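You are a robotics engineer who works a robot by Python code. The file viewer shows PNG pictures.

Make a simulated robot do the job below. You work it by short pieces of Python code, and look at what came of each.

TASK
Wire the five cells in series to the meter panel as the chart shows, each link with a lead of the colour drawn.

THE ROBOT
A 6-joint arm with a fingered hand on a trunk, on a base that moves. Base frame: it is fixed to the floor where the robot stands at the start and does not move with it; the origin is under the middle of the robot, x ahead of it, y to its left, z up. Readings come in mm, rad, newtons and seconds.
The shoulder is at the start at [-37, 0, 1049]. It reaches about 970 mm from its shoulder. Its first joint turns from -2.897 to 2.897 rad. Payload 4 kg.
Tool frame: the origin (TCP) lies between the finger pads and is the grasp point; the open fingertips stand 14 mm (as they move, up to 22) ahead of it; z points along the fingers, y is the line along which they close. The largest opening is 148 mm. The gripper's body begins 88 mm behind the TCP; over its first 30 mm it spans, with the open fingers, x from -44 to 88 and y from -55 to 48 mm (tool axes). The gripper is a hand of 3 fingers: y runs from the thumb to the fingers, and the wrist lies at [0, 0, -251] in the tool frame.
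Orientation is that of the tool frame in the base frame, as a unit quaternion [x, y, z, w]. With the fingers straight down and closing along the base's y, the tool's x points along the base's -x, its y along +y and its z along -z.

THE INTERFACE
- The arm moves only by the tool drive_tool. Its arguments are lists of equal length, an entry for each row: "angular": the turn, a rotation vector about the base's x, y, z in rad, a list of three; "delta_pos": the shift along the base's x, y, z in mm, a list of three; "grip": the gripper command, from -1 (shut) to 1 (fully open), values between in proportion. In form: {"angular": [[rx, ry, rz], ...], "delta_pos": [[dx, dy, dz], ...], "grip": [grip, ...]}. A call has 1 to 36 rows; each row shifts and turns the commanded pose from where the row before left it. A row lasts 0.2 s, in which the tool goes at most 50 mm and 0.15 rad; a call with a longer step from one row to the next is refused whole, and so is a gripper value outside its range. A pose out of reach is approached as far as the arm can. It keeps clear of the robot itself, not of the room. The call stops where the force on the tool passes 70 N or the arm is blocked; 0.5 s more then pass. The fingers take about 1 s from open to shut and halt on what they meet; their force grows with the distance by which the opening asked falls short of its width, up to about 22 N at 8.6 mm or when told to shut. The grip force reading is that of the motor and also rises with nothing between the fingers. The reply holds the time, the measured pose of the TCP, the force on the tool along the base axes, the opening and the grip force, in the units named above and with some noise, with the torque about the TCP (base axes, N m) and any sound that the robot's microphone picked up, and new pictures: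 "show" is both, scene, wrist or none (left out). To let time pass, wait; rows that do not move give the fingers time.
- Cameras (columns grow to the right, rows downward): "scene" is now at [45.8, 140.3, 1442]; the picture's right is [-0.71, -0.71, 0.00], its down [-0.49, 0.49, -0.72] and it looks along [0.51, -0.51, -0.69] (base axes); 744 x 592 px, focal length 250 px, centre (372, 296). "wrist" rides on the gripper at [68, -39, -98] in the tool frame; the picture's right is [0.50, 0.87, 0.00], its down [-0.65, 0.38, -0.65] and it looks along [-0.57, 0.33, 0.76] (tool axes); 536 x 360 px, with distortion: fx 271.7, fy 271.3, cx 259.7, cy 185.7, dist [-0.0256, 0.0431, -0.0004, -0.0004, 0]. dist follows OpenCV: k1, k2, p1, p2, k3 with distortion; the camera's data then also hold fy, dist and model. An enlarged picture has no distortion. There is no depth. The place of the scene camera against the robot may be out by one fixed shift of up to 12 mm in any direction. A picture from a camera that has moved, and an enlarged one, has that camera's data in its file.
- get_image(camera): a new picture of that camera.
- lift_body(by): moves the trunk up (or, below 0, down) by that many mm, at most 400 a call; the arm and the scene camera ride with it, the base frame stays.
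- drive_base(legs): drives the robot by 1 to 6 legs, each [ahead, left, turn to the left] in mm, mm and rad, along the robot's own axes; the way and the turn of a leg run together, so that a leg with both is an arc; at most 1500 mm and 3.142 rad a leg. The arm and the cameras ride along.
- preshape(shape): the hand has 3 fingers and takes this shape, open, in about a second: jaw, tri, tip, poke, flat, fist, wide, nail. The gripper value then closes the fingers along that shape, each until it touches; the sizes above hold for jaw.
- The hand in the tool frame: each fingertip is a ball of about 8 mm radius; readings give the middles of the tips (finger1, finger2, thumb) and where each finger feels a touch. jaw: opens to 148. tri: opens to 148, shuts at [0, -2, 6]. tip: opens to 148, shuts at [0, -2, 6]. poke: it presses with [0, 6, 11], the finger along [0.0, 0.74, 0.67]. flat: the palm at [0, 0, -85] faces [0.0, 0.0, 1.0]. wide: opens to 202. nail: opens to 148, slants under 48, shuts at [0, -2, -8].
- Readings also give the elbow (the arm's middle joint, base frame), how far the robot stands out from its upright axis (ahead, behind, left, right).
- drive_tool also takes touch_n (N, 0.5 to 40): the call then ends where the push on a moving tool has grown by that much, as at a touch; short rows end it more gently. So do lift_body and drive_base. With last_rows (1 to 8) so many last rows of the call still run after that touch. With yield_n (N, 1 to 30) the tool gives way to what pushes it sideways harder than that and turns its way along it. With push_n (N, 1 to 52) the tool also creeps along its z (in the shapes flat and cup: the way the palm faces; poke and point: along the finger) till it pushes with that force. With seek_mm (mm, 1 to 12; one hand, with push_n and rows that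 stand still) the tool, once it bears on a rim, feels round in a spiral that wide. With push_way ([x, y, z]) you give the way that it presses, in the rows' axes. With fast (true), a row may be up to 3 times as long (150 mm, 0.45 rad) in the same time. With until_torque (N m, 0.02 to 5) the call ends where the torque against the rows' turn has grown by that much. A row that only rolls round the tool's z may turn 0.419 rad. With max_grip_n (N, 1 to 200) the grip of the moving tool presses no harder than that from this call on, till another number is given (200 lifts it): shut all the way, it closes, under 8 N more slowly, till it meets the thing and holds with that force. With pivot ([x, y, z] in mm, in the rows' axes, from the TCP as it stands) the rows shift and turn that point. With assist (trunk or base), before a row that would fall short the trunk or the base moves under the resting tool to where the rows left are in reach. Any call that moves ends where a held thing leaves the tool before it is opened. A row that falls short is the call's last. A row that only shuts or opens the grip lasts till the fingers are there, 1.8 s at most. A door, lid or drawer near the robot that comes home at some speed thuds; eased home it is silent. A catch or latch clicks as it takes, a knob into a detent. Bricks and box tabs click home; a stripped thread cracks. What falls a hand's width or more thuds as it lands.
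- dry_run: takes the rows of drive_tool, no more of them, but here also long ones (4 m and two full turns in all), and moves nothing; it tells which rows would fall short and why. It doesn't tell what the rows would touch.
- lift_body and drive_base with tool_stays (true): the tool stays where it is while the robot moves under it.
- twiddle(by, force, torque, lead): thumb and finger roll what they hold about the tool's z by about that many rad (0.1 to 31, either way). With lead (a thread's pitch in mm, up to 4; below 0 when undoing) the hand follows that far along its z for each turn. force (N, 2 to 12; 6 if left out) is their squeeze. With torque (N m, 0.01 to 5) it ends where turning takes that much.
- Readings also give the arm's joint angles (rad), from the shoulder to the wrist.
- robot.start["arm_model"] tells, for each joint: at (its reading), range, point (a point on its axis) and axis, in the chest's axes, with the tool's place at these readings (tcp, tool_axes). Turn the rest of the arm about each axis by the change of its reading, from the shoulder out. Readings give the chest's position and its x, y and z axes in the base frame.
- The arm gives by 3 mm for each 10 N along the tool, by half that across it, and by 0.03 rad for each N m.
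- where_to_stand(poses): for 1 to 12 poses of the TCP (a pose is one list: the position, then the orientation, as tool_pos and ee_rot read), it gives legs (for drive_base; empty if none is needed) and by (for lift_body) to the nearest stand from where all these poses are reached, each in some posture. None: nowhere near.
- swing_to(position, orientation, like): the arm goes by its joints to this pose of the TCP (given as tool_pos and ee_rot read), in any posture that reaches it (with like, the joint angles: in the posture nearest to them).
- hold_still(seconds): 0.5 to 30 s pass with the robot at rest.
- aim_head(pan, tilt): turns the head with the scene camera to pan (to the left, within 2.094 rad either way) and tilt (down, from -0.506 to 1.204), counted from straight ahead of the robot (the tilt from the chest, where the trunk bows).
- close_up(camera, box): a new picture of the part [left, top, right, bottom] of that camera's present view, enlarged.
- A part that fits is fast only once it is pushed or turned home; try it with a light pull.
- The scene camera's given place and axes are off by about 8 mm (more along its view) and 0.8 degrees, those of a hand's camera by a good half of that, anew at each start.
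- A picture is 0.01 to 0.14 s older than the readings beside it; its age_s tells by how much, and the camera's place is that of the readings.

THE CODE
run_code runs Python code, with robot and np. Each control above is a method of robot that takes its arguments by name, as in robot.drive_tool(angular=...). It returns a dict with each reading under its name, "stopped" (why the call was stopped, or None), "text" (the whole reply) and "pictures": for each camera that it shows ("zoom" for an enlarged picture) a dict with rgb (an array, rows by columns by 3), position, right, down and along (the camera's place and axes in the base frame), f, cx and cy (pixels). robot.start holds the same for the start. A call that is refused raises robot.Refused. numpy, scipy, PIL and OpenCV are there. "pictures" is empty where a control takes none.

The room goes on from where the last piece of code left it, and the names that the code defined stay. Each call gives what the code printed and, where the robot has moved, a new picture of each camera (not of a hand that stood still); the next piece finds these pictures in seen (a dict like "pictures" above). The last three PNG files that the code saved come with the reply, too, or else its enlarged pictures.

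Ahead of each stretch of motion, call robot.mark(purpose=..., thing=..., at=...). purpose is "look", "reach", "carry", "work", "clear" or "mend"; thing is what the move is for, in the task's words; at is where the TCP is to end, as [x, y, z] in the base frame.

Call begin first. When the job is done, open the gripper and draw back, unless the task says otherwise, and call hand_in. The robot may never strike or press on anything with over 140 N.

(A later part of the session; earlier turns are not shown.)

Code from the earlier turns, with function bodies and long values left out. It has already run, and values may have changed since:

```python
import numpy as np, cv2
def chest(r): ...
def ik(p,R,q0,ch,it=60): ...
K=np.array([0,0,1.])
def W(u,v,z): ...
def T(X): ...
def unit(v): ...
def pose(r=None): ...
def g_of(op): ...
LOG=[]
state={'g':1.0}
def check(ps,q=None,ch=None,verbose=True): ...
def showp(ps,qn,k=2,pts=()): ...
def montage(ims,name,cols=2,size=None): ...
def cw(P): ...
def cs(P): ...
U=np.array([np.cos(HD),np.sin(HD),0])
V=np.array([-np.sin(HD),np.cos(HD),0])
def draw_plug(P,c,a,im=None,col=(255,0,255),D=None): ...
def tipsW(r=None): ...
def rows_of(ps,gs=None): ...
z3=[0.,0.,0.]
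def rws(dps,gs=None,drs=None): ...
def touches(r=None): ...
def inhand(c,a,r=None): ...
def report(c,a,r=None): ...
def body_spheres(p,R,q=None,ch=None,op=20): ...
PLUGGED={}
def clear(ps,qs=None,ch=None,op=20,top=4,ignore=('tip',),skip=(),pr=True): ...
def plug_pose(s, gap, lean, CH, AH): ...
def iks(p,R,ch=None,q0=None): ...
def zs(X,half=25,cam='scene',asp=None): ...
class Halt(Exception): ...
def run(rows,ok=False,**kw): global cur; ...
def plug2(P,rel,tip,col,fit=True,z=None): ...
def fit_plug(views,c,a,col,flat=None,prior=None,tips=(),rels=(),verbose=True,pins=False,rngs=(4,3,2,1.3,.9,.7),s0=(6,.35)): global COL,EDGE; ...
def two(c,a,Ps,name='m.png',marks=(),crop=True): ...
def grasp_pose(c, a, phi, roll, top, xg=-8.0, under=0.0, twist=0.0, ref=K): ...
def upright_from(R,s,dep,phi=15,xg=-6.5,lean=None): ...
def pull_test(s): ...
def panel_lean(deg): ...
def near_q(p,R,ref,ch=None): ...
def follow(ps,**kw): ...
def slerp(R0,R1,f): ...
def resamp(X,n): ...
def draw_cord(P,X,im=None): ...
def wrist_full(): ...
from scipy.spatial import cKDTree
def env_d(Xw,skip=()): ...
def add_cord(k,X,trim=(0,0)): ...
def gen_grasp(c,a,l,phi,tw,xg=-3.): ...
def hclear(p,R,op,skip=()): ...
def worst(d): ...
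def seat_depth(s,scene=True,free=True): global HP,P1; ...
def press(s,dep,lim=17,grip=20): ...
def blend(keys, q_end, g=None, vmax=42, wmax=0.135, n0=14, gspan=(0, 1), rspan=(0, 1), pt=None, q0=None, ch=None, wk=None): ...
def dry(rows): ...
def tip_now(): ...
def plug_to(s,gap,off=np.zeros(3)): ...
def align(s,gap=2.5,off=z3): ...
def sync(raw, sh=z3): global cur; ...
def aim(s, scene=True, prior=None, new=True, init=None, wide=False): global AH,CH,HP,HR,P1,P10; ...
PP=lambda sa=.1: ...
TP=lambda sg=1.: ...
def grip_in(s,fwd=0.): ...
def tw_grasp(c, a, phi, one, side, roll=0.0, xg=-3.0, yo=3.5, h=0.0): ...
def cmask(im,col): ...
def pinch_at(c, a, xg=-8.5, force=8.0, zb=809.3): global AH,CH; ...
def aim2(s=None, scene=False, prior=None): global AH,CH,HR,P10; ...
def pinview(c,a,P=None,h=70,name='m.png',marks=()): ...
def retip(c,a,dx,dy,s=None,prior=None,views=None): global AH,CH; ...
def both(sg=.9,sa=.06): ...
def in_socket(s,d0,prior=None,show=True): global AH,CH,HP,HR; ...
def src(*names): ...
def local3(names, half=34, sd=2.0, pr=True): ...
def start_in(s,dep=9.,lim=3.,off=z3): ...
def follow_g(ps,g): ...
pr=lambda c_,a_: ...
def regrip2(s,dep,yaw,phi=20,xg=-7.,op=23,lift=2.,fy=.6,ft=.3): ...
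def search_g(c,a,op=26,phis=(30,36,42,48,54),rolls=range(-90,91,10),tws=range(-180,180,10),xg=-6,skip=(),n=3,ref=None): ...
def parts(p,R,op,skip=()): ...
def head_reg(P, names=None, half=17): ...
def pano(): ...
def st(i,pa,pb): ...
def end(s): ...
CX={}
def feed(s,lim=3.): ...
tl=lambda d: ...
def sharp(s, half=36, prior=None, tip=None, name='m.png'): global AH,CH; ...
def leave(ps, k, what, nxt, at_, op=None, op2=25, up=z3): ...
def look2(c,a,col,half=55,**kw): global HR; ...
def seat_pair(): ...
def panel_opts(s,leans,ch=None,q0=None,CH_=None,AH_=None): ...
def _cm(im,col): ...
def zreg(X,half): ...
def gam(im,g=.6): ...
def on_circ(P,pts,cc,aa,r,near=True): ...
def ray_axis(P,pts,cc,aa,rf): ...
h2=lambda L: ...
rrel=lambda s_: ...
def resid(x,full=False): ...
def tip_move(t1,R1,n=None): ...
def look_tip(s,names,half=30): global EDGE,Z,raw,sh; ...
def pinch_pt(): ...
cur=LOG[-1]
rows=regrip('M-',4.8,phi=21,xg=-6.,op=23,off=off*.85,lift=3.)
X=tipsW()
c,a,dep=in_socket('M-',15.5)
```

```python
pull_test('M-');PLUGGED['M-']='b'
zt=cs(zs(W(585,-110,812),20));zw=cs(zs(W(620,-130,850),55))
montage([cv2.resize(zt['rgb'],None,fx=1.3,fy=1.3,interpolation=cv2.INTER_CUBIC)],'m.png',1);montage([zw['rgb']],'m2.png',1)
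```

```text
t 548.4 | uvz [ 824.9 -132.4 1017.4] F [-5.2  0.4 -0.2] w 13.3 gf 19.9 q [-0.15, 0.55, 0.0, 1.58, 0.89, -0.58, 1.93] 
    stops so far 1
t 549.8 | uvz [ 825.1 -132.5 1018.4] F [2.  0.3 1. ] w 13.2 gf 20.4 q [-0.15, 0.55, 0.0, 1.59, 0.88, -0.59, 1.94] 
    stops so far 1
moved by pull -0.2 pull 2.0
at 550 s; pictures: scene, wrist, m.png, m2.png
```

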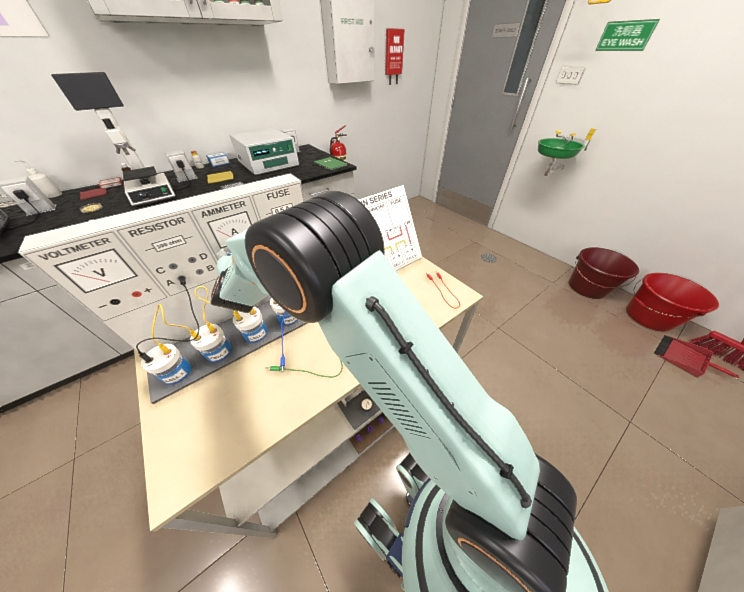

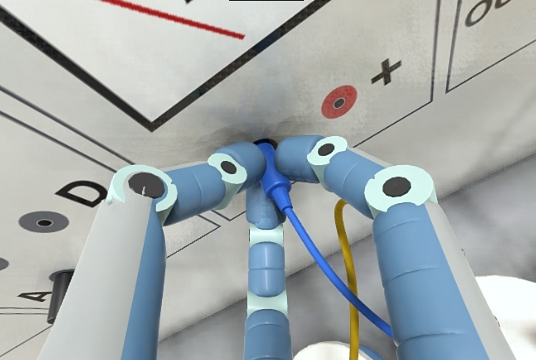

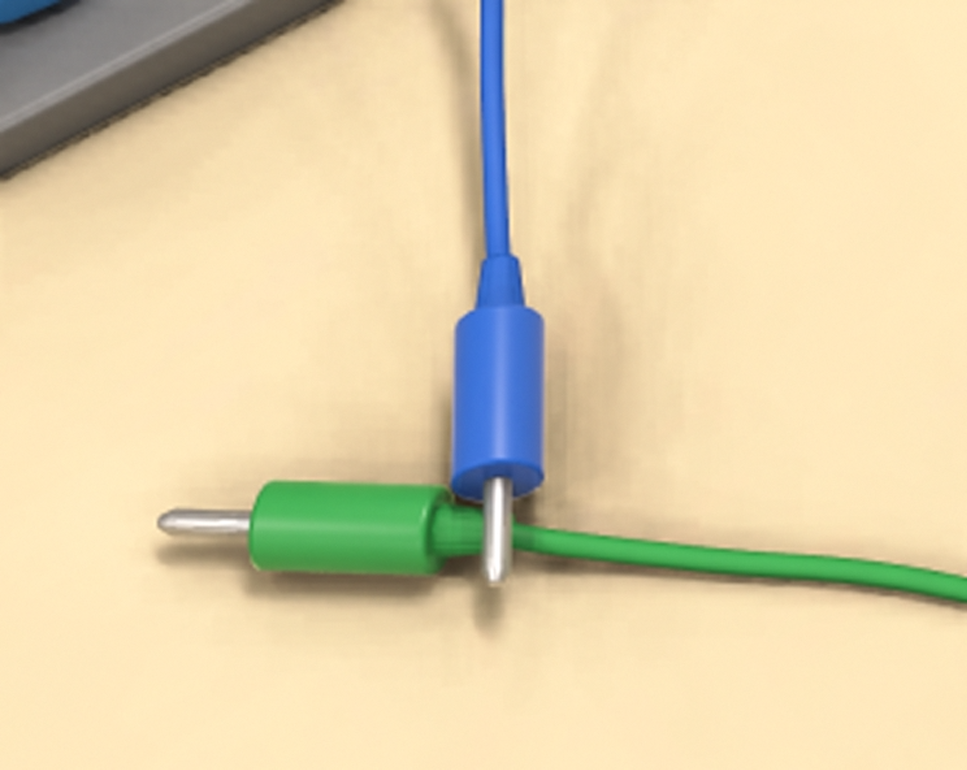

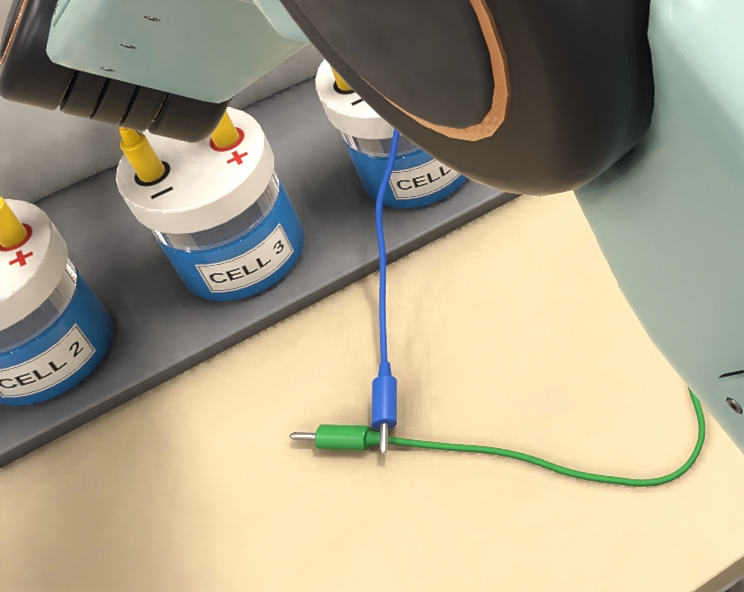

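```python
rel=np.array([501,255])/1.3;tip=np.array([495,586])/1.3
c,a=plug2(zt,rel,tip,'b',fit=False,z=808)
prf=lambda c,a:np.array([(min((c+13*a)[2],(c-13*a)[2])-806.6)/.3])
c,a=fit_plug([zt],c,a,'b',prior=prf,tips=[(0,tip)]);print('az %.0f el %.1f'%(np.degrees(np.arctan2(a@V,a@U)),np.degrees(np.arcsin(a[2]))))
cg,ag=plug2(zt,np.array([515,537])/1.3,np.array([158,521])/1.3,'g')
im=draw_plug(zt,c,a);montage([draw_plug(zt,cg,ag,im=im)],'m.png',1)
cT,aT=c,a
for phi in(46,42,38):
  for roll in(-15,0,15):
    p,R=grasp_pose(c,unit([a[0],a[1],0]),phi,roll,'th',xg=-7.5)
    qs_=iks(p,R);print(phi,roll,parts(p,R,25),[np.round(q,2).tolist() for q in qs_[:2]],[clear([(p,R)],[q],op=25,pr=False,top=3) for q in qs_[:2]] if roll==0 else '')
```

```text
plug [ 588.1 -110.3  808. ] az 156 len 57
fit c [ 587.6 -109.8  808.7] a [-0.892  0.421 -0.163] n [46] cost 4.5 tipsd 0.52 pins 
az 155 el -9.4
plug [582.1 -84.9 806.5] az 50 len 53
46 -15 {'tip': (-6.8, 'table'), 'fin': (-3.0, 'table'), 'palm': (-4.2, 'cell4'), 'cam': (36.3, 'cell3'), 'wrist': (-19.6, 'cell4')} [[0.12, 1.03, 0.0, 0.93, 0.51, 1.66, 0.21], [0.12, 1.03, 0.0, 0.93, -2.63, -1.66, -2.93]] 
46 0 {'tip': (-2.1, 'table'), 'fin': (4.5, 'table'), 'palm': (-1.8, 'cell4'), 'cam': (17.5, 'cell3'), 'wrist': (-34.0, 'cord y3')} [[0.06, 1.12, 0.0, 0.72, 0.37, 1.81, 0.47], [0.06, 1.12, 0.0, 0.72, -2.77, -1.81, -2.67]] [[('cord y3', (-38, 'arm', 0)), ('plug c4-', (-25, 'wrist', 0)), ('cell4', (-17, 'wrist', 0))], [('cord y3', (-38, 'arm', 0)), ('plug c4-', (-25, 'wrist', 0)), ('cell4', (-17, 'wrist', 0))]]
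46 15 {'tip': (-6.8, 'table'), 'fin': (-3.0, 'table'), 'palm': (-14.0, 'cell3'), 'cam': (6.3, 'cell3'), 'wrist': (-28.1, 'cord y3')} [] 
42 -15 {'tip': (-6.9, 'table'), 'fin': (-4.3, 'table'), 'palm': (-6.6, 'cell4'), 'cam': (29.0, 'cell3'), 'wrist': (-30.4, 'plug c4+')} [[0.12, 1.1, 0.0, 0.81, 0.53, 1.77, 0.23], [0.12, 1.11, 0.0, 0.81, -2.61, -1.77, -2.91]] 
42 0 {'tip': (-2.2, 'table'), 'fin': (3.2, 'table'), 'palm': (-6.0, 'cell4'), 'cam': (9.5, 'cell3'), 'wrist': (-46.2, 'cord y3')} [[0.07, 1.21, 0.0, 0.57, 0.41, 1.93, 0.5], [0.07, 1.21, 0.0, 0.57, -2.74, -1.93, -2.64]] [[('cord y3', (-50, 'arm', 0)), ('plug c4-', (-38, 'wrist', 0)), ('cell4', (-27, 'wrist', 0))], [('cord y3', (-50, 'arm', 0)), ('plug c4-', (-38, 'wrist', 0)), ('cell4', (-27, 'wrist', 0))]]
42 15 {'tip': (-6.9, 'table'), 'fin': (-4.3, 'table'), 'palm': (-14.0, 'cell3'), 'cam': (0.5, 'cell3'), 'wrist': (-26.2, 'cell3')} [] 
38 -15 {'tip': (-7.0, 'table'), 'fin': (-5.6, 'table'), 'palm': (-11.1, 'cell4'), 'cam': (21.8, 'cell3'), 'wrist': (-44.7, 'plug c4+')} [[0.13, 1.19, 0.0, 0.66, 0.55, 1.89, 0.27], [0.13, 1.19, 0.0, 0.66, -2.59, -1.89, -2.87]] 
38 0 {'tip': (-2.3, 'table'), 'fin': (1.9, 'table'), 'palm': (-8.1, 'cell4'), 'cam': (1.5, 'cell3'), 'wrist': (-48.2, 'plug c4-')} [] []
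38 15 {'tip': (-7.0, 'table'), 'fin': (-5.6, 'table'), 'palm': (-14.0, 'cell3'), 'cam': (-5.1, 'cell3'), 'wrist': (-27.8, 'cell4')} []
at 550 s; pictures: m.png
```

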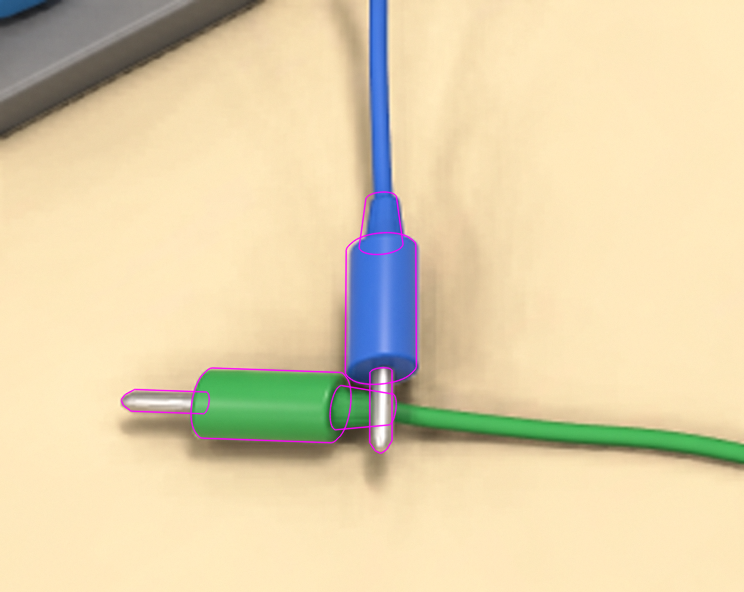

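```python
def pin_on(c,a):
    n=unit(np.cross(a,ag));n*=np.sign(n[2]);return np.array([((c-cg)@n-5.1)/.4])
c,a=fit_plug([zt],cT+np.array(W(-4,3,6)),aT,'b',prior=pin_on,tips=[(0,tip)],rels=[(0,rel)]);print('az %.0f el %.1f'%(np.degrees(np.arctan2(a@V,a@U)),np.degrees(np.arcsin(a[2]))))
montage([draw_plug(zt,c,a)],'m.png',1);cT,aT=c,a
for phi in(44,48,52,56):
  for roll in(-20,-10,0):
    p,R=grasp_pose(c,a,phi,roll,'th',xg=-7.5)
    qs_=[q for q in iks(p,R) if q[5]>0];print(phi,roll,parts(p,R,25),[np.round(q,2).tolist() for q in qs_[:1]],[clear([(p,R)],[q],op=25,pr=False,top=3) for q in qs_[:1]])
```

```text
fit c [ 583.7 -109.7  814.4] a [-0.892  0.425 -0.157] n [42] cost 6.7 tipsd 0.49 pins 
az 155 el -9.1
44 -20 {'tip': (-1.0, 'table'), 'fin': (3.8, 'table'), 'palm': (9.9, 'cell4'), 'cam': (64.1, 'cell3'), 'wrist': (4.6, 'cell4')} [[0.12, 0.9, 0.0, 1.15, 0.52, 1.47, 0.07]] [[('table', (4, 'fin', 0)), ('cell4', (5, 'wrist', 0)), ('plug c4+', (11, 'arm', 0))]]
44 -10 {'tip': (2.0, 'table'), 'fin': (8.7, 'table'), 'palm': (9.6, 'cell4'), 'cam': (50.9, 'cell3'), 'wrist': (5.6, 'cell4')} [[0.08, 0.92, 0.0, 1.07, 0.42, 1.52, 0.27]] [[('cord y3', (2, 'arm', 0)), ('cell4', (6, 'wrist', 0)), ('table', (9, 'fin', 0))]]
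44 0 {'tip': (5.1, 'table'), 'fin': (13.7, 'table'), 'palm': (11.5, 'cell4'), 'cam': (38.6, 'cell3'), 'wrist': (-1.6, 'cord y3')} [[0.04, 0.96, 0.0, 0.96, 0.32, 1.61, 0.45]] [[('cord y3', (-6, 'arm', 0)), ('plug c4-', (5, 'wrist', 0)), ('cell4', (8, 'wrist', 0))]]
48 -20 {'tip': (-0.8, 'table'), 'fin': (4.9, 'table'), 'palm': (17.3, 'cell4'), 'cam': (71.1, 'cell3'), 'wrist': (14.7, 'cell4')} [[0.12, 0.84, 0.0, 1.24, 0.52, 1.37, 0.06]] [[('table', (5, 'fin', 0)), ('cell4', (15, 'wrist', 0)), ('plug c4+', (26, 'arm', 0))]]
48 -10 {'tip': (2.2, 'table'), 'fin': (9.9, 'table'), 'palm': (17.4, 'cell4'), 'cam': (58.2, 'cell3'), 'wrist': (15.6, 'cell4')} [[0.07, 0.86, 0.0, 1.16, 0.4, 1.42, 0.26]] [[('table', (10, 'fin', 0)), ('cord y3', (15, 'arm', 0)), ('cell4', (16, 'wrist', 0))]]
48 0 {'tip': (5.3, 'table'), 'fin': (14.9, 'table'), 'palm': (19.3, 'cell4'), 'cam': (46.4, 'cell3'), 'wrist': (12.6, 'cord y3')} [[0.03, 0.91, 0.0, 1.06, 0.29, 1.51, 0.45]] [[('cord y3', (9, 'arm', 0)), ('table', (15, 'fin', 0)), ('cell4', (18, 'wrist', 0))]]
52 -20 {'tip': (-0.6, 'table'), 'fin': (6.0, 'table'), 'palm': (25.8, 'cell4'), 'cam': (78.0, 'cell3'), 'wrist': (24.8, 'cell4')} [[0.11, 0.79, 0.0, 1.33, 0.52, 1.26, 0.05]] [[('table', (6, 'fin', 0)), ('cell4', (25, 'wrist', 0)), ('plug c4+', (40, 'arm', 0))]]
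52 -10 {'tip': (2.3, 'table'), 'fin': (11.1, 'table'), 'palm': (26.1, 'cell4'), 'cam': (65.5, 'cell3'), 'wrist': (25.6, 'cell4')} [[0.06, 0.81, 0.0, 1.25, 0.39, 1.32, 0.26]] [[('table', (11, 'fin', 0)), ('cell4', (26, 'wrist', 0)), ('cord y3', (28, 'arm', 0))]]
52 0 {'tip': (5.5, 'table'), 'fin': (16.1, 'table'), 'palm': (25.6, 'cell3'), 'cam': (54.2, 'cell3'), 'wrist': (26.5, 'cord y3')} [[0.01, 0.85, 0.0, 1.14, 0.27, 1.41, 0.46]] [[('table', (16, 'fin', 0)), ('cord y3', (23, 'arm', 0)), ('cell3', (26, 'palm', 0))]]
56 -20 {'tip': (-0.4, 'table'), 'fin': (7.1, 'table'), 'palm': (34.7, 'cell4'), 'cam': (84.7, 'cell3'), 'wrist': (34.8, 'cell4')} [[0.11, 0.74, 0.0, 1.41, 0.53, 1.16, 0.04]] [[('table', (7, 'fin', 0)), ('cell4', (35, 'palm', 0)), ('cell3', (49, 'fin', 0))]]
56 -10 {'tip': (2.5, 'table'), 'fin': (12.2, 'table'), 'palm': (35.1, 'cell4'), 'cam': (72.6, 'cell3'), 'wrist': (35.5, 'cell4')} [[0.05, 0.76, 0.0, 1.33, 0.38, 1.22, 0.26]] [[('table', (12, 'fin', 0)), ('cell4', (35, 'palm', 0)), ('cord y3', (42, 'arm', 0))]]
56 0 {'tip': (5.7, 'table'), 'fin': (17.2, 'table'), 'palm': (30.9, 'cell3'), 'cam': (61.8, 'cell3'), 'wrist': (35.2, 'cell3')} [[0.0, 0.8, 0.0, 1.22, 0.24, 1.32, 0.47]] [[('table', (17, 'fin', 0)), ('cell3', (31, 'palm', 0)), ('cell4', (37, 'palm', 0))]]
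at 550 s; pictures: m.png
```

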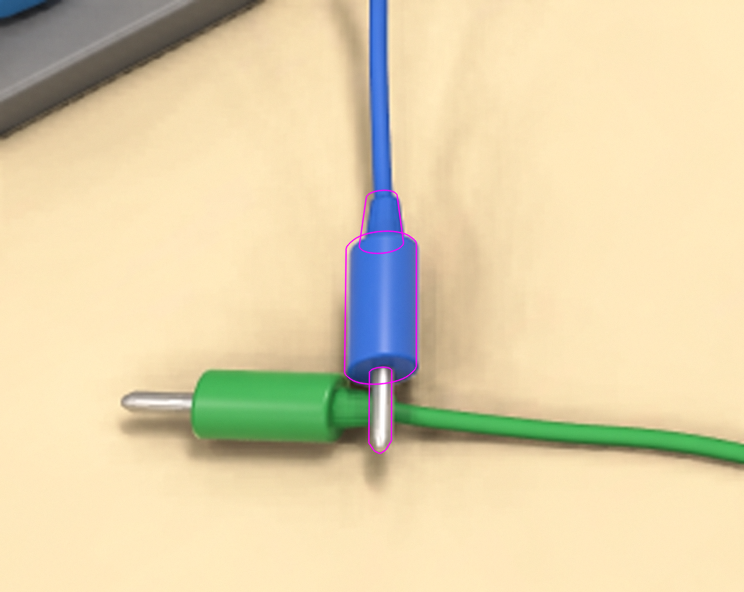

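```python
CHn=np.array([-.2,1.35,9.76]);AHn=unit([0,-.72,.69])
panel_opts('B',(-75,-60,-45,-30,-15,0,15,30,45),CH_=CHn,AH_=AHn)
print(T(np.array(CX['y2'])).round()[::2] if False else [T(x).round().tolist() for x in CX['y2'][::2]])
print([T(x).round().tolist() for x in CX['y3'][::2]])
```

```text
B -75 [0.09, 0.68, 0.0, 1.44, 2.05, 0.86, 2.14] -> [2.86, 0.8, 1.43] err 0.098 min q6 0.78 sight -7
       [('cord y3', (-10, 'cam', 0)), ('panel', (2, 'tip', 0)), ('plug M-', (13, 'fin', 0)), ('cord y2', (26, 'fin', 0))] [('cord y3', (-8, 'cam', 0)), ('panel', (5, 'tip', 0)), ('cord y2', (5, 'fin', 0)), ('plug c3+', (15, 'cam', 0))]
B -60 [0.06, 0.61, 0.0, 1.42, 1.83, 0.64, 2.17] -> [2.86, 0.67, 1.15] err 0.158 min q6 0.57 sight -8
       [('panel', (2, 'tip', 0)), ('cord y3', (3, 'cam', 0)), ('plug A', (23, 'tip', 0)), ('cord y2', (23, 'fin', 0))] [('cord y2', (4, 'fin', 0)), ('cord y3', (4, 'cam', 0)), ('panel', (5, 'tip', 0)), ('plug A', (15, 'tip', 0))]
B -45 [0.01, 0.56, 0.0, 1.38, 1.48, 0.44, 2.35] -> [2.86, 0.56, 0.8] err 0.299 min q6 0.35 sight -8
       [('panel', (2, 'tip', 0)), ('plug A', (21, 'tip', 0)), ('cord y2', (21, 'fin', 0)), ('cord y3', (26, 'cam', 0))] [('cord y2', (1, 'fin', 0)), ('panel', (5, 'tip', 0)), ('plug A', (10, 'fin', 0)), ('cord k', (11, 'fin', 0))]
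B -30 [-0.06, 0.55, 0.0, 1.32, 0.8, 0.31, 2.87] -> [2.86, 0.5, 0.37] err 0.536 min q6 0.11 sight -5
       [('panel', (2, 'tip', 0)), ('plug A', (18, 'tip', 0)), ('cord y2', (18, 'fin', 0)), ('cord k', (20, 'fin', 0))] [('cord y2', (-1, 'fin', 0)), ('cord k', (4, 'fin', 0)), ('panel', (5, 'tip', 0)), ('plug A', (5, 'fin', 0))]
B -15 [-0.14, 0.56, 0.0, 1.25, -0.05, 0.36, -2.74] -> [-2.57, 0.44, -0.2] err 0.000 min q6 0.12 sight -5
       [('panel', (2, 'tip', 0)), ('plug A', (13, 'fin', 0)), ('cord k', (14, 'fin', 0)), ('cord y2', (17, 'fin', 0))] [('cord y2', (-2, 'fin', 0)), ('cord k', (-2, 'fin', 0)), ('plug A', (4, 'fin', 0)), ('panel', (5, 'tip', 0))]
B 0 [-0.22, 0.6, 0.0, 1.16, -0.54, 0.53, -2.44] -> [-2.27, 0.48, -0.71] err 0.000 min q6 0.33 sight -6
       [('panel', (2, 'tip', 0)), ('cord k', (7, 'fin', 0)), ('plug A', (9, 'fin', 0)), ('cord y2', (16, 'fin', 0))] [('cord k', (-11, 'fin', 0)), ('cord y2', (-2, 'fin', 0)), ('panel', (5, 'tip', 0)), ('plug A', (6, 'fin', 0))]
B 15 [-0.29, 0.66, 0.0, 1.06, -0.81, 0.74, -2.37] -> [-2.09, 0.58, -1.11] err 0.000 min q6 0.52 sight -13
       [('cord k', (0, 'fin', 0)), ('panel', (2, 'tip', 0)), ('plug A', (7, 'fin', 0)), ('cord y2', (14, 'fin', 0))] [('cord k', (-6, 'fin', 0)), ('cord y2', (-2, 'fin', 0)), ('panel', (5, 'tip', 0)), ('plug A', (12, 'fin', 0))]
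B 30 [-0.36, 0.75, 0.0, 0.95, -1.01, 0.93, -2.39] -> [-2.01, 0.7, -1.42] err 0.000 min q6 0.68 sight -12
       [('cord k', (-8, 'fin', 0)), ('panel', (2, 'tip', 0)), ('plug A', (8, 'fin', 0)), ('cord y2', (14, 'fin', 0))] [('cord y2', (-3, 'fin', 0)), ('cord k', (-3, 'fin', 0)), ('panel', (5, 'tip', 0)), ('plug A', (18, 'fin', 0))]
B 45 [-0.41, 0.86, 0.0, 0.84, -1.18, 1.1, -2.46] -> [-1.99, 0.81, -1.67] err 0.000 min q6 0.81 sight -45
       [('cord k', (-9, 'fin', 0)), ('panel', (2, 'tip', 0)), ('cord y1', (8, 'palm', 0)), ('plug A', (12, 'fin', 0))] [('cord y2', (-3, 'fin', 0)), ('cord k', (2, 'fin', 0)), ('panel', (5, 'tip', 0)), ('plug A', (15, 'fin', 0))]
[[729.0, 6.0, 936.0], [733.0, 5.0, 955.0], [739.0, -3.0, 972.0], [741.0, -15.0, 988.0], [742.0, -27.0, 1004.0], [746.0, -33.0, 1022.0], [751.0, -20.0, 1031.0], [748.0, -7.0, 1018.0], [741.0, -13.0, 1002.0], [732.0, -26.0, 988.0], [727.0, -41.0, 977.0], [725.0, -56.0, 963.0], [728.0, -64.0, 946.0]]
[[729.0, -104.0, 936.0], [732.0, -109.0, 954.0], [742.0, -118.0, 968.0], [755.0, -129.0, 978.0], [768.0, -139.0, 989.0], [784.0, -146.0, 999.0], [802.0, -152.0, 999.0], [810.0, -162.0, 985.0], [798.0, -171.0, 973.0], [779.0, -174.0, 968.0], [759.0, -176.0, 965.0], [740.0, -177.0, 961.0], [729.0, -173.0, 946.0]]
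at 550 s; pictures: none, as the robot has not moved
```

```python
cur=LOG[-1]
pg,Rg=grasp_pose(cT,aT,48,-6,'th',xg=-7.5);ph=pg+30*K+W(-6,3,0);qh=near_q(ph,Rg,[.05,.88,0,1.1,.35,1.45,.35]);print(T(ph),qh)
p0,R0=pose()
rows,ps,qn=blend([W(806,-125,1034),W(745,-112,1062),W(650,-100,1030),W(590,-98,940)],qh,rspan=(.04,.86),n0=20,vmax=40)
showp(ps,qn,2);clear(ps[1:],qn[1:],op=28,top=6,skip=('M-',));dry(rows)
# guessed blue cord
Xb=resamp(np.array([W(808,-134,1014),W(785,-136,1010),W(750,-146,985),W(720,-160,940),W(690,-160,880),W(650,-143,832),W(604,-120,818)]),60);tr=cKDTree(Xb)
for i,(p,R) in enumerate(ps):
    X,r,n=body_spheres(p,R,qn[i],None,28);d=tr.query(X)[0]-r;print(i,round(d.min()),n[np.argmin(d)],end='; ')
```

```text
[ 581.1 -109.4  854.1] [0.  0.8 0.  1.2 0.4 1.5 0.4]
0 [ 825. -133. 1018.] z [ 0.93 -0.17 -0.32] q [-0.15  0.55  0.    1.59  0.88 -0.59  1.94]
2 [ 800. -125. 1039.] z [ 0.92 -0.1  -0.37] q [-0.14  0.44  0.    1.67  0.86 -0.48  1.86]
4 [ 770. -118. 1056.] z [ 0.88  0.03 -0.47] q [-0.1   0.32  0.    1.74  0.8  -0.26  1.69]
6 [ 739. -112. 1062.] z [ 0.81  0.14 -0.56] q [-0.06  0.24  0.    1.78  0.74 -0.04  1.52]
8 [ 705. -107. 1055.] z [ 0.71  0.23 -0.66] q [-0.03  0.19  0.    1.8   0.69  0.18  1.35]
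10 [ 674. -103. 1042.] z [ 0.58  0.3  -0.76] q [0.   0.18 0.   1.79 0.64 0.38 1.19]
12 [ 647. -101. 1028.] z [ 0.43  0.35 -0.83] q [0.03 0.19 0.   1.74 0.58 0.59 1.03]
14 [ 625. -100. 1007.] z [ 0.26  0.38 -0.89] q [0.05 0.25 0.   1.67 0.53 0.8  0.88]
16 [606. -99. 980.] z [ 0.06  0.38 -0.92] q [0.05 0.35 0.   1.58 0.48 0.99 0.73]
18 [593. -98. 951.] z [-0.13  0.37 -0.92] q [0.05 0.47 0.   1.45 0.43 1.19 0.58]
20 [587. -99. 925.] z [-0.31  0.33 -0.89] q [0.04 0.62 0.   1.28 0.38 1.38 0.42]
22 [ 581. -107.  868.] z [-0.45  0.3  -0.84] q [0.04 0.78 0.   1.17 0.36 1.47 0.35]
23 [ 581. -109.  854.] z [-0.46  0.3  -0.84] q [0.05 0.81 0.   1.16 0.36 1.47 0.35]
clear [('panel', (7, 'tip', 0)), ('cord y3', (21, 'fin', 0)), ('cell3', (38, 'fin', 22)), ('cell4', (40, 'palm', 22)), ('plug c4-', (41, 'wrist', 22)), ('table', (42, 'fin', 22))]
dry: every row is in reach
0 19 fin; 1 11 tip; 2 12 tip; 3 19 tip; 4 31 tip; 5 43 tip; 6 54 tip; 7 62 tip; 8 68 tip; 9 74 tip; 10 79 tip; 11 86 tip; 12 92 tip; 13 96 fin; 14 98 fin; 15 99 fin; 16 97 fin; 17 96 fin; 18 96 fin; 19 94 palm; 20 81 palm; 21 61 wrist; 22 36 tip; 23 27 tip;
at 550 s; pictures: scene, wrist
```

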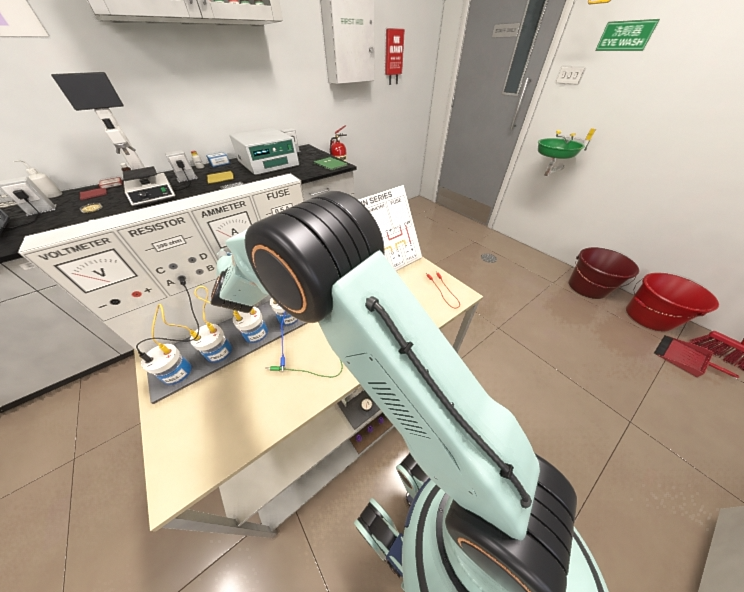

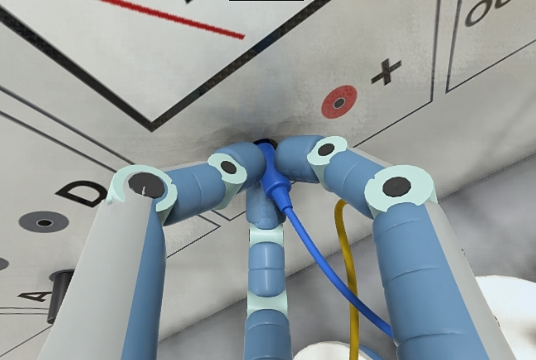

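```python
def leave2(ps,k,what,nxt,at_,op1=22,op=28,op2=26):
    robot.mark(purpose='clear',thing=what,at=[float(x) for x in ps[k][0]])
    run(rws([z3],[g_of(op1)]),ok=True);touches()
    if sum(t is not None for t in cur.get('touch',[]))>=2: raise Halt('still touching')
    state['g']=g_of(op);run(rows_of([pose()]+list(ps[1:k+1])),ok=True)
    robot.mark(purpose='reach',thing=nxt,at=[float(x) for x in at_])
    follow_g(ps[k:],g_of(op2))
leave2(ps,4,'blue plug in the ammeter − socket','blue lead, second plug',pg,op2=28)
HR=zs(cT,55,'wrist');sync(HR);Pw=cw(HR);Psn=cs(zs(cT,20))
c,a=fit_plug([Pw,Psn],cT,aT,'b');print('az %.0f el %.1f'%(np.degrees(np.arctan2(a@V,a@U)),np.degrees(np.arcsin(a[2]))));two(c,a,[Pw,Psn])
```

```text
t 551.1 | uvz [ 822.9 -132.5 1016.4] F [1.  0.4 0.5] w 21.9 gf 0.1 q [-0.15, 0.55, 0.0, 1.59, 0.88, -0.59, 1.94] 
    stops so far 1
   tipsW [array([ 825.1, -152.3, 1014.5]), array([ 825.3, -123.6,  999.3]), array([ 833.3, -125.3, 1028.6])] touchW [None, None, array([ 843.1, -130.3, 1029.9])]
t 552.4 | uvz [ 769.5 -119.1 1059.3] F [-0.5 -0.4 -0.6] w 27.5 gf 0.1 q [-0.1, 0.32, 0.0, 1.74, 0.81, -0.24, 1.67] 
    stops so far 1
t 556.7 | uvz [ 584.2 -108.1  851.1] F [ 0.9  0.1 -0.2] w 27.5 gf 0.0 q [0.05, 0.83, 0.0, 1.13, 0.36, 1.48, 0.36] 
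    stops so far 1
fit c [ 583.  -109.2  814.5] a [-0.91   0.393 -0.129] n [47, 36] cost 12.3 tipsd 0.49 pins 
az 157 el -7.4
crop at 179 156
at 557 s; pictures: scene, wrist, m.png
```

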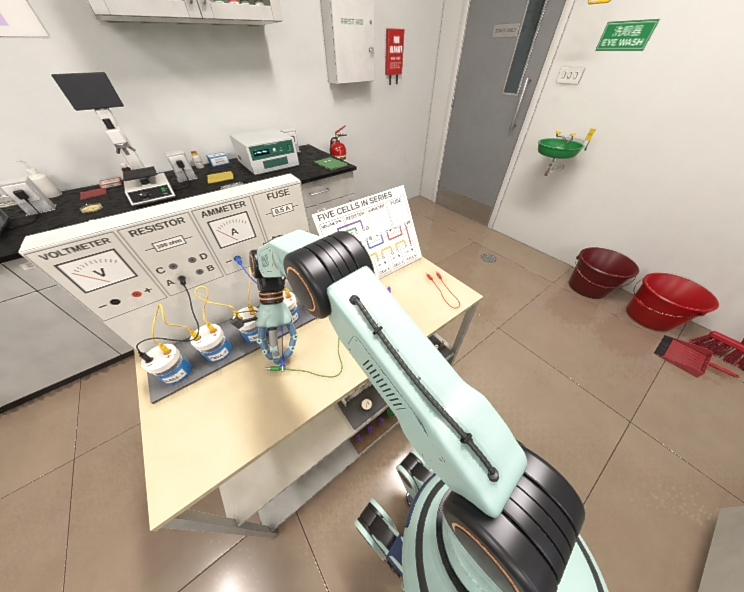

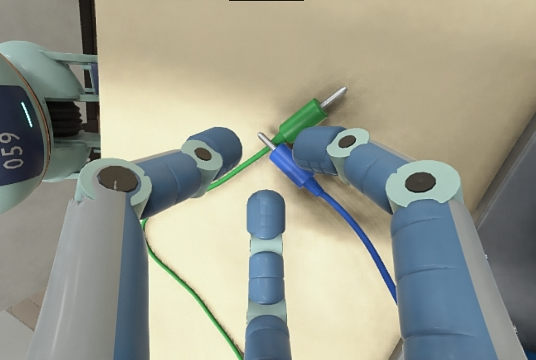

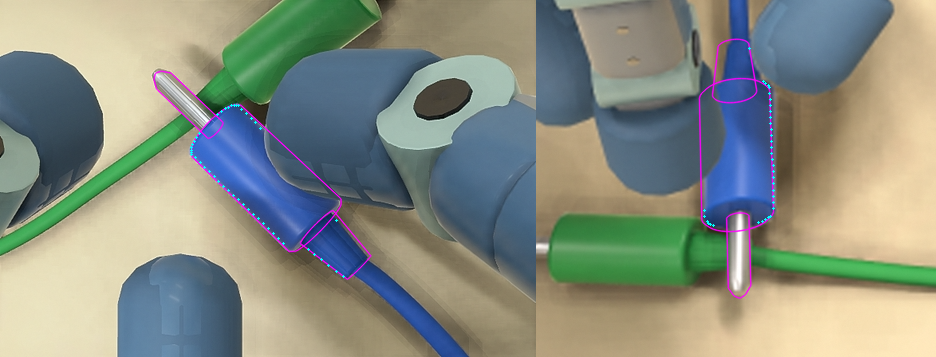

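```python
cT,aT=c,a;CX['b']=Xb
for phi,roll,un in[(48,-5,2.5),(49,-5,2.5),(50,-4,2.5),(48,-8,2.)]:
    p,R=grasp_pose(c,a,phi,roll,'th',xg=-7.5,under=un);q=near_q(p,R,cur['joint angles']);X=p+np.array(cur['fingertips'])@R.T
    print(phi,roll,parts(p,R,26),clear([(p,R)],[q],op=26,pr=False,top=3),'tips z',X[:,2].round(1),'along',((X-c)@a).round(1),'to green',[round(float(np.min([np.linalg.norm(x-(cg+t*ag)) for t in np.linspace(-13,13,14)])),1) for x in X])
z=cs(zs(W(700,-150,900),50));montage([z['rgb']],'m.png',1)
```

```text
48 -5 {'tip': (0.9, 'table'), 'fin': (9.2, 'table'), 'palm': (14.9, 'cell4'), 'cam': (49.3, 'cell3'), 'wrist': (6.3, 'cord y3')} [('cord y3', (2, 'arm', 0)), ('table', (9, 'fin', 0)), ('cell4', (11, 'wrist', 0))] tips z [812.1 808.5 829.4] along [ -9.3 -10.5  14.3] to green [20.9, 37.5, 25.6]
49 -5 {'tip': (0.9, 'table'), 'fin': (9.5, 'table'), 'palm': (16.8, 'cell4'), 'cam': (51.3, 'cell3'), 'wrist': (9.8, 'cord y3')} [('cord y3', (6, 'arm', 0)), ('table', (10, 'fin', 0)), ('cell4', (13, 'wrist', 0))] tips z [812.2 808.5 828.9] along [ -9.3 -10.6  14.7] to green [20.9, 37.5, 25.2]
50 -4 {'tip': (1.3, 'table'), 'fin': (10.3, 'table'), 'palm': (19.1, 'cell4'), 'cam': (52.2, 'cell3'), 'wrist': (13.0, 'cord y3')} [('cord y3', (9, 'arm', 0)), ('table', (10, 'fin', 0)), ('cell4', (16, 'wrist', 0))] tips z [811.9 808.9 828.5] along [ -9.4 -10.6  15. ] to green [21.0, 37.7, 24.7]
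48 -8 {'tip': (0.4, 'table'), 'fin': (8.2, 'table'), 'palm': (14.3, 'cell4'), 'cam': (52.9, 'cell3'), 'wrist': (8.4, 'cord y3')} [('cord y3', (4, 'arm', 0)), ('table', (8, 'fin', 0)), ('cell4', (10, 'wrist', 0))] tips z [813.6 808.  829.7] along [ -9.3 -10.5  14.3] to green [21.1, 37.3, 26.3]
at 557 s; pictures: m.png
```

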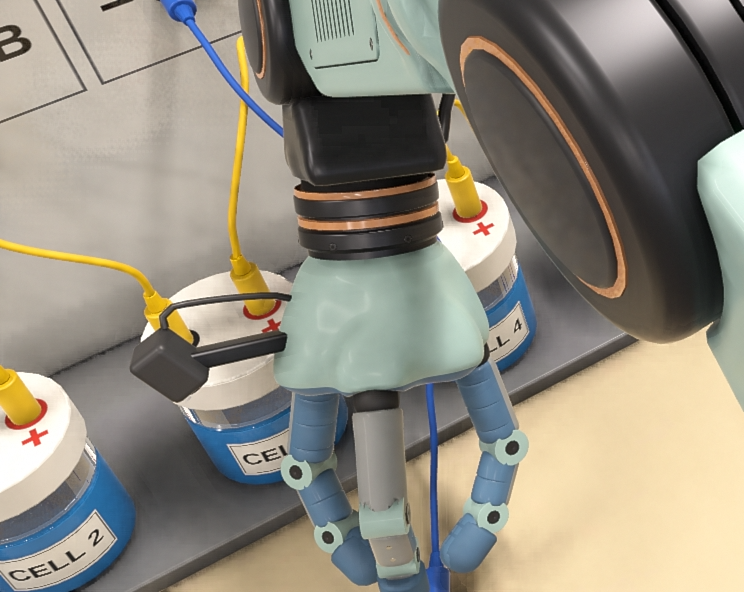

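```python
pg,Rg=grasp_pose(cT,aT,49.5,-3,'th',xg=-7.5,under=1.5);p0,R0=pose();e=pg-p0;print(T(e))
ps=[(p0,R0)]+[(p0+(e-e[2]*K)*fl+e[2]*K*fz,slerp(R0,Rg,fl)) for fl,fz in[(.4,.15),(.85,.42),(1,.68),(1,.87),(1,.97),(1,1)]]
run(rows_of(ps),ok=True);touches()
HR=zs(cT,55,'wrist');sync(HR);Pw=cw(HR);Psn=cs(zs(cT,20))
c,a=fit_plug([Pw,Psn],cT,aT,'b');print('az %.0f el %.1f'%(np.degrees(np.arctan2(a@V,a@U)),np.degrees(np.arcsin(a[2]))));two(c,a,[Pw,Psn]);report(c,a)
X=tipsW();print('tips along',((X-c)@a).round(1),'radial',np.linalg.norm(np.cross(X-c,a),axis=1).round(1),'z',X[:,2].round(1))
```

```text
[  4.   -3.4 -28.9]
t 558.1 | uvz [ 585.9 -112.3  823.1] F [-0.4 -0.3  0. ] w 27.5 gf 0.1 q [0.04, 0.9, 0.0, 1.08, 0.32, 1.49, 0.38] 
    stops so far 1
   tipsW [array([598.5, -96.4, 813.1]), array([ 585. , -131.2,  810.6]), array([ 566. , -104.4,  830.3])] touchW []
fit c [ 584.1 -109.3  812.3] a [-0.901  0.426 -0.084] n [75, 21] cost 11.3 tipsd 0.52 pins 
az 155 el -4.8
crop at 179 143
in hand c [-0.91  3.62 10.78] a [ 0.03 -0.79  0.62] phi 52.0 az -88
tips along [-7.5 -9.9 17. ] radial [20.1 17.3 19.7] z [813.3 810.8 830.5]
at 558 s; pictures: scene, wrist, m.png
```

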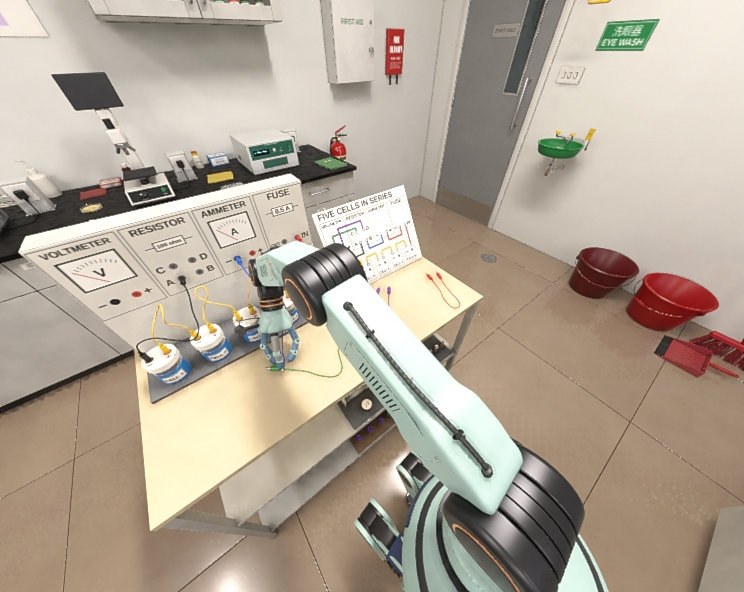

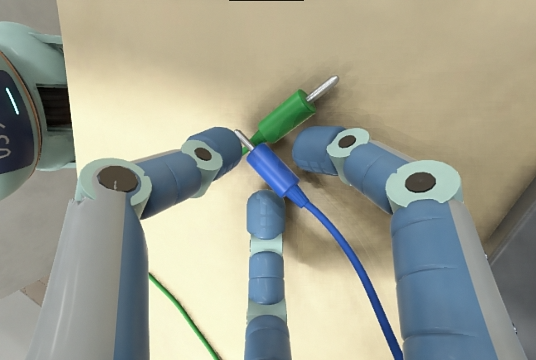

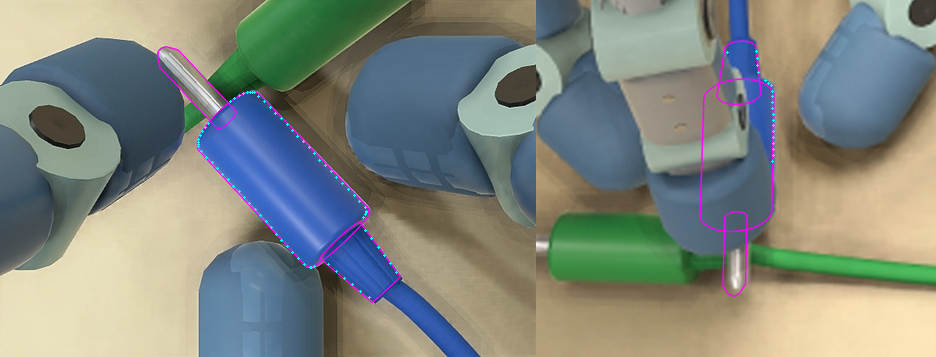

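```python
p,R=pose();d_=-1.6*unit([a[0],a[1],0])-1.0*R[:,0]
run(rws([d_*.7-1.6*K,d_*.3-1.2*K,-1.2*K,-.4*K,z3],[g_of(24),g_of(19),g_of(14),g_of(9),-1]),max_grip_n=8,ok=True);touches();print(cur['fingertips'],cur['touch'])
f_=np.array(cur['fingertips']);print('pair spacing %.1f'%np.linalg.norm(f_[0]-f_[1]))
CH,AH=inhand(c-.5*K,a);S='B'
c,a=aim(None,scene=False,prior=both())
```

```text
t 559.9 | uvz [ 586.8 -112.2  817.3] F [ 0.1 -0.1  1.5] w 15.1 gf 8.2 q [0.04, 0.91, 0.0, 1.07, 0.32, 1.48, 0.37] 
    stops so far 1
   tipsW [array([ 593.7, -102.4,  810.9]), array([ 585.1, -123.1,  809.5]), array([ 574.5, -106.9,  820.5])] touchW [array([ 592.3, -107.5,  810.7]), array([ 585.6, -117.9,  810.2]), array([ 575.7, -109. ,  814. ])]
[[11.4, 5.9, 4.6], [-11.1, 6.2, 4.5], [0.2, -13.0, 4.7]] [[6.1, 6.4, 4.1], [-6.1, 4.6, 5.1], [-1.6, -7.9, 9.0]]
pair spacing 22.5
fit c [ 580.9 -110.2  810.3] a [-0.905  0.35  -0.244] n [40] cost 3.0 tipsd 1.16 pins [None]
in hand c [-0.67 -0.71  9.65] a [-0.05 -0.68  0.73] phi 42.9 az -94
    touch x -9.2 r 6.5 ang -106
    touch x -6.7 r 5.8 ang 95
    touch x 4.4 r 5.8 ang 4
at 560 s; pictures: scene, wrist, m.png
```

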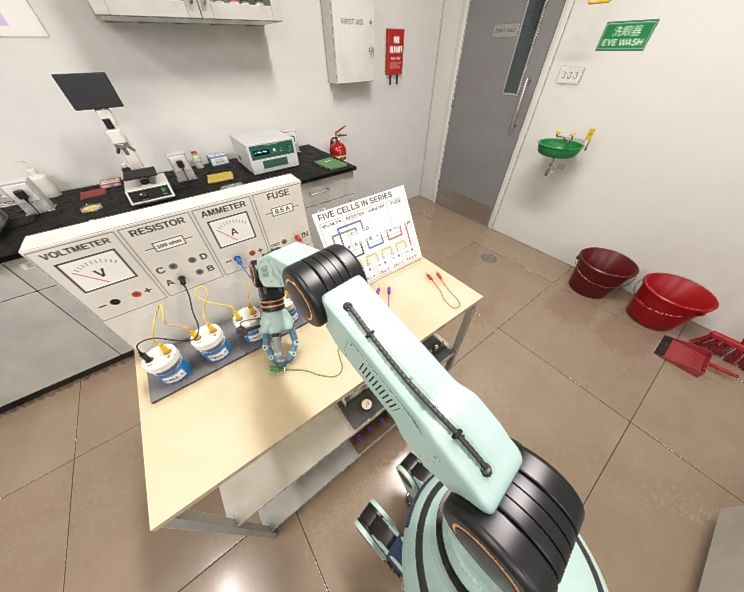

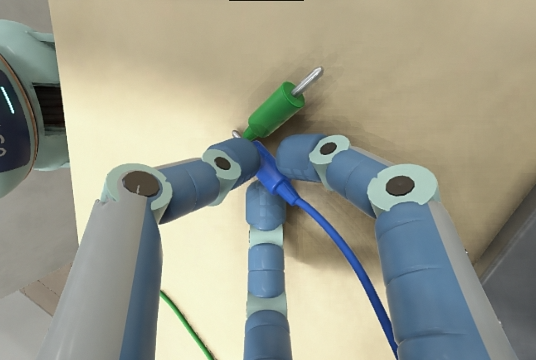

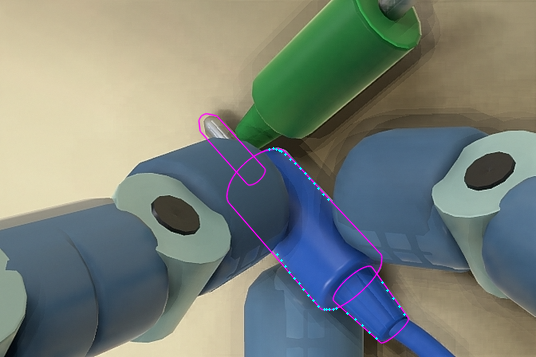

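```python
robot.mark(purpose='carry',thing='blue lead, second plug, to socket B',at=[float(x) for x in plug_pose('B',10,panel_lean(-40),CH,AH)[0]])
cur=LOG[-1];p0,R0=pose();follow([(p0+h_*K,R0) for h_ in(0,4,13,24,30)]);touches();print(cur['fingertips'],cur['touch'])
c,a=aim(None,scene=False,prior=both())
for l in(-50,-40,-30,-20):
    p1,R1=plug_pose('B',-9,panel_lean(l),CH,AH);p2,R2=upright_from(R1,'B',14,21,-7)
    for q in iks(p1,R1):
        ps_=[(p1+(p2-p1)*f,slerp(R1,R2,f)) for f in np.linspace(0,1,9)];qs=check(ps_,q,verbose=False);e=ik(p2,R2,qs[-1],chest(cur))[1]
        print(l,np.round(q,2).tolist(),'->',np.round(qs[-1][4:],2).tolist(),'err %.3f min q6 %.2f'%(e,np.abs(qs[:,5]).min()))
    print('    ',clear([(p1,R1)],[q],op=12,pr=False,top=4,skip=('B',)),clear([(p2,R2)],[qs[-1]],op=22,pr=False,top=4,skip=('B',)))
```

```text
t 561.4 | uvz [ 586.4 -113.   847.9] F [0.1 0.4 0.9] w 15.0 gf 7.9 q [0.04, 0.86, 0.0, 1.08, 0.31, 1.53, 0.39] 
    stops so far 1
   tipsW [array([ 594.3, -102.4,  841.2]), array([ 584. , -124.6,  840.1]), array([ 574.9, -108. ,  851.2])] touchW [array([ 591.2, -108.6,  841.9]), array([ 585.6, -118.4,  840.9]), array([ 578.2, -109.3,  844.8])]
[[12.4, 6.6, 4.6], [-12.0, 5.8, 4.7], [0.3, -12.3, 4.1]] [[5.6, 5.7, 3.9], [-5.7, 4.8, 4.8], [0.0, -5.9, 7.5]]
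fit c [ 581.  -112.2  839.5] a [-0.869  0.359 -0.342] n [41] cost 4.6 tipsd 0.90 pins [(-0.0, 3.5)]
in hand c [-0.38  0.05  9.78] a [-0.03 -0.6   0.8 ] phi 37.1 az -93
    touch x -8.3 r 5.8 ang -102
    touch x -6.7 r 5.6 ang 96
    touch x 1.7 r 6.1 ang -7
-50 [-0.02, 0.55, 0.0, 1.53, 2.19, 0.42, 1.78] -> [2.86, 0.59, 0.98] err 0.242 min q6 0.42
-50 [-0.02, 0.55, 0.0, 1.53, -0.95, -0.43, -1.36] -> [-0.06, -0.58, -2.16] err 0.000 min q6 0.43
     [('panel', (5, 'tip', 0)), ('cord y3', (15, 'cam', 0)), ('cord y2', (16, 'fin', 0)), ('plug A', (20, 'tip', 0))] [('cord y2', (4, 'fin', 0)), ('panel', (5, 'tip', 0)), ('plug A', (13, 'fin', 0)), ('cord y3', (14, 'cam', 0))]
-40 [-0.06, 0.53, 0.0, 1.5, 2.11, 0.27, 1.75] -> [2.86, 0.53, 0.72] err 0.369 min q6 0.27
-40 [-0.06, 0.53, 0.0, 1.5, -1.03, -0.27, -1.39] -> [0.07, -0.51, -2.43] err 0.000 min q6 0.27
     [('panel', (5, 'tip', 0)), ('cord y2', (14, 'fin', 0)), ('plug A', (18, 'tip', 0)), ('cord k', (21, 'fin', 0))] [('cord y2', (2, 'fin', 0)), ('panel', (5, 'tip', 0)), ('plug A', (9, 'fin', 0)), ('cord k', (10, 'fin', 0))]
-30 [-0.1, 0.52, 0.0, 1.47, 1.92, 0.11, 1.81] -> [2.86, 0.5, 0.42] err 0.537 min q6 0.11
-30 [-0.1, 0.52, 0.0, 1.47, -1.22, -0.11, -1.33] -> [0.25, -0.46, -2.75] err 0.000 min q6 0.11
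     [('panel', (5, 'tip', 0)), ('cord y2', (12, 'fin', 0)), ('plug A', (15, 'fin', 0)), ('cord k', (16, 'fin', 0))] [('cord y2', (1, 'fin', 0)), ('panel', (5, 'tip', 0)), ('plug A', (5, 'fin', 0)), ('cord k', (6, 'fin', 0))]
-20 [-0.14, 0.52, 0.0, 1.43, 2.6, -0.05, 1.01] -> [0.46, -0.43, 3.0] err 0.172 min q6 0.05
-20 [-0.14, 0.52, 0.0, 1.43, -0.55, 0.05, -2.12] -> [-2.68, 0.43, 0.03] err 0.000 min q6 0.05
     [('panel', (5, 'tip', 0)), ('cord y2', (10, 'fin', 0)), ('plug A', (12, 'fin', 0)), ('cord k', (13, 'fin', 0))] [('cord y2', (0, 'fin', 0)), ('cord k', (0, 'fin', 0)), ('plug A', (3, 'fin', 0)), ('panel', (5, 'tip', 0))]
at 561 s; pictures: scene, wrist, m.png
```

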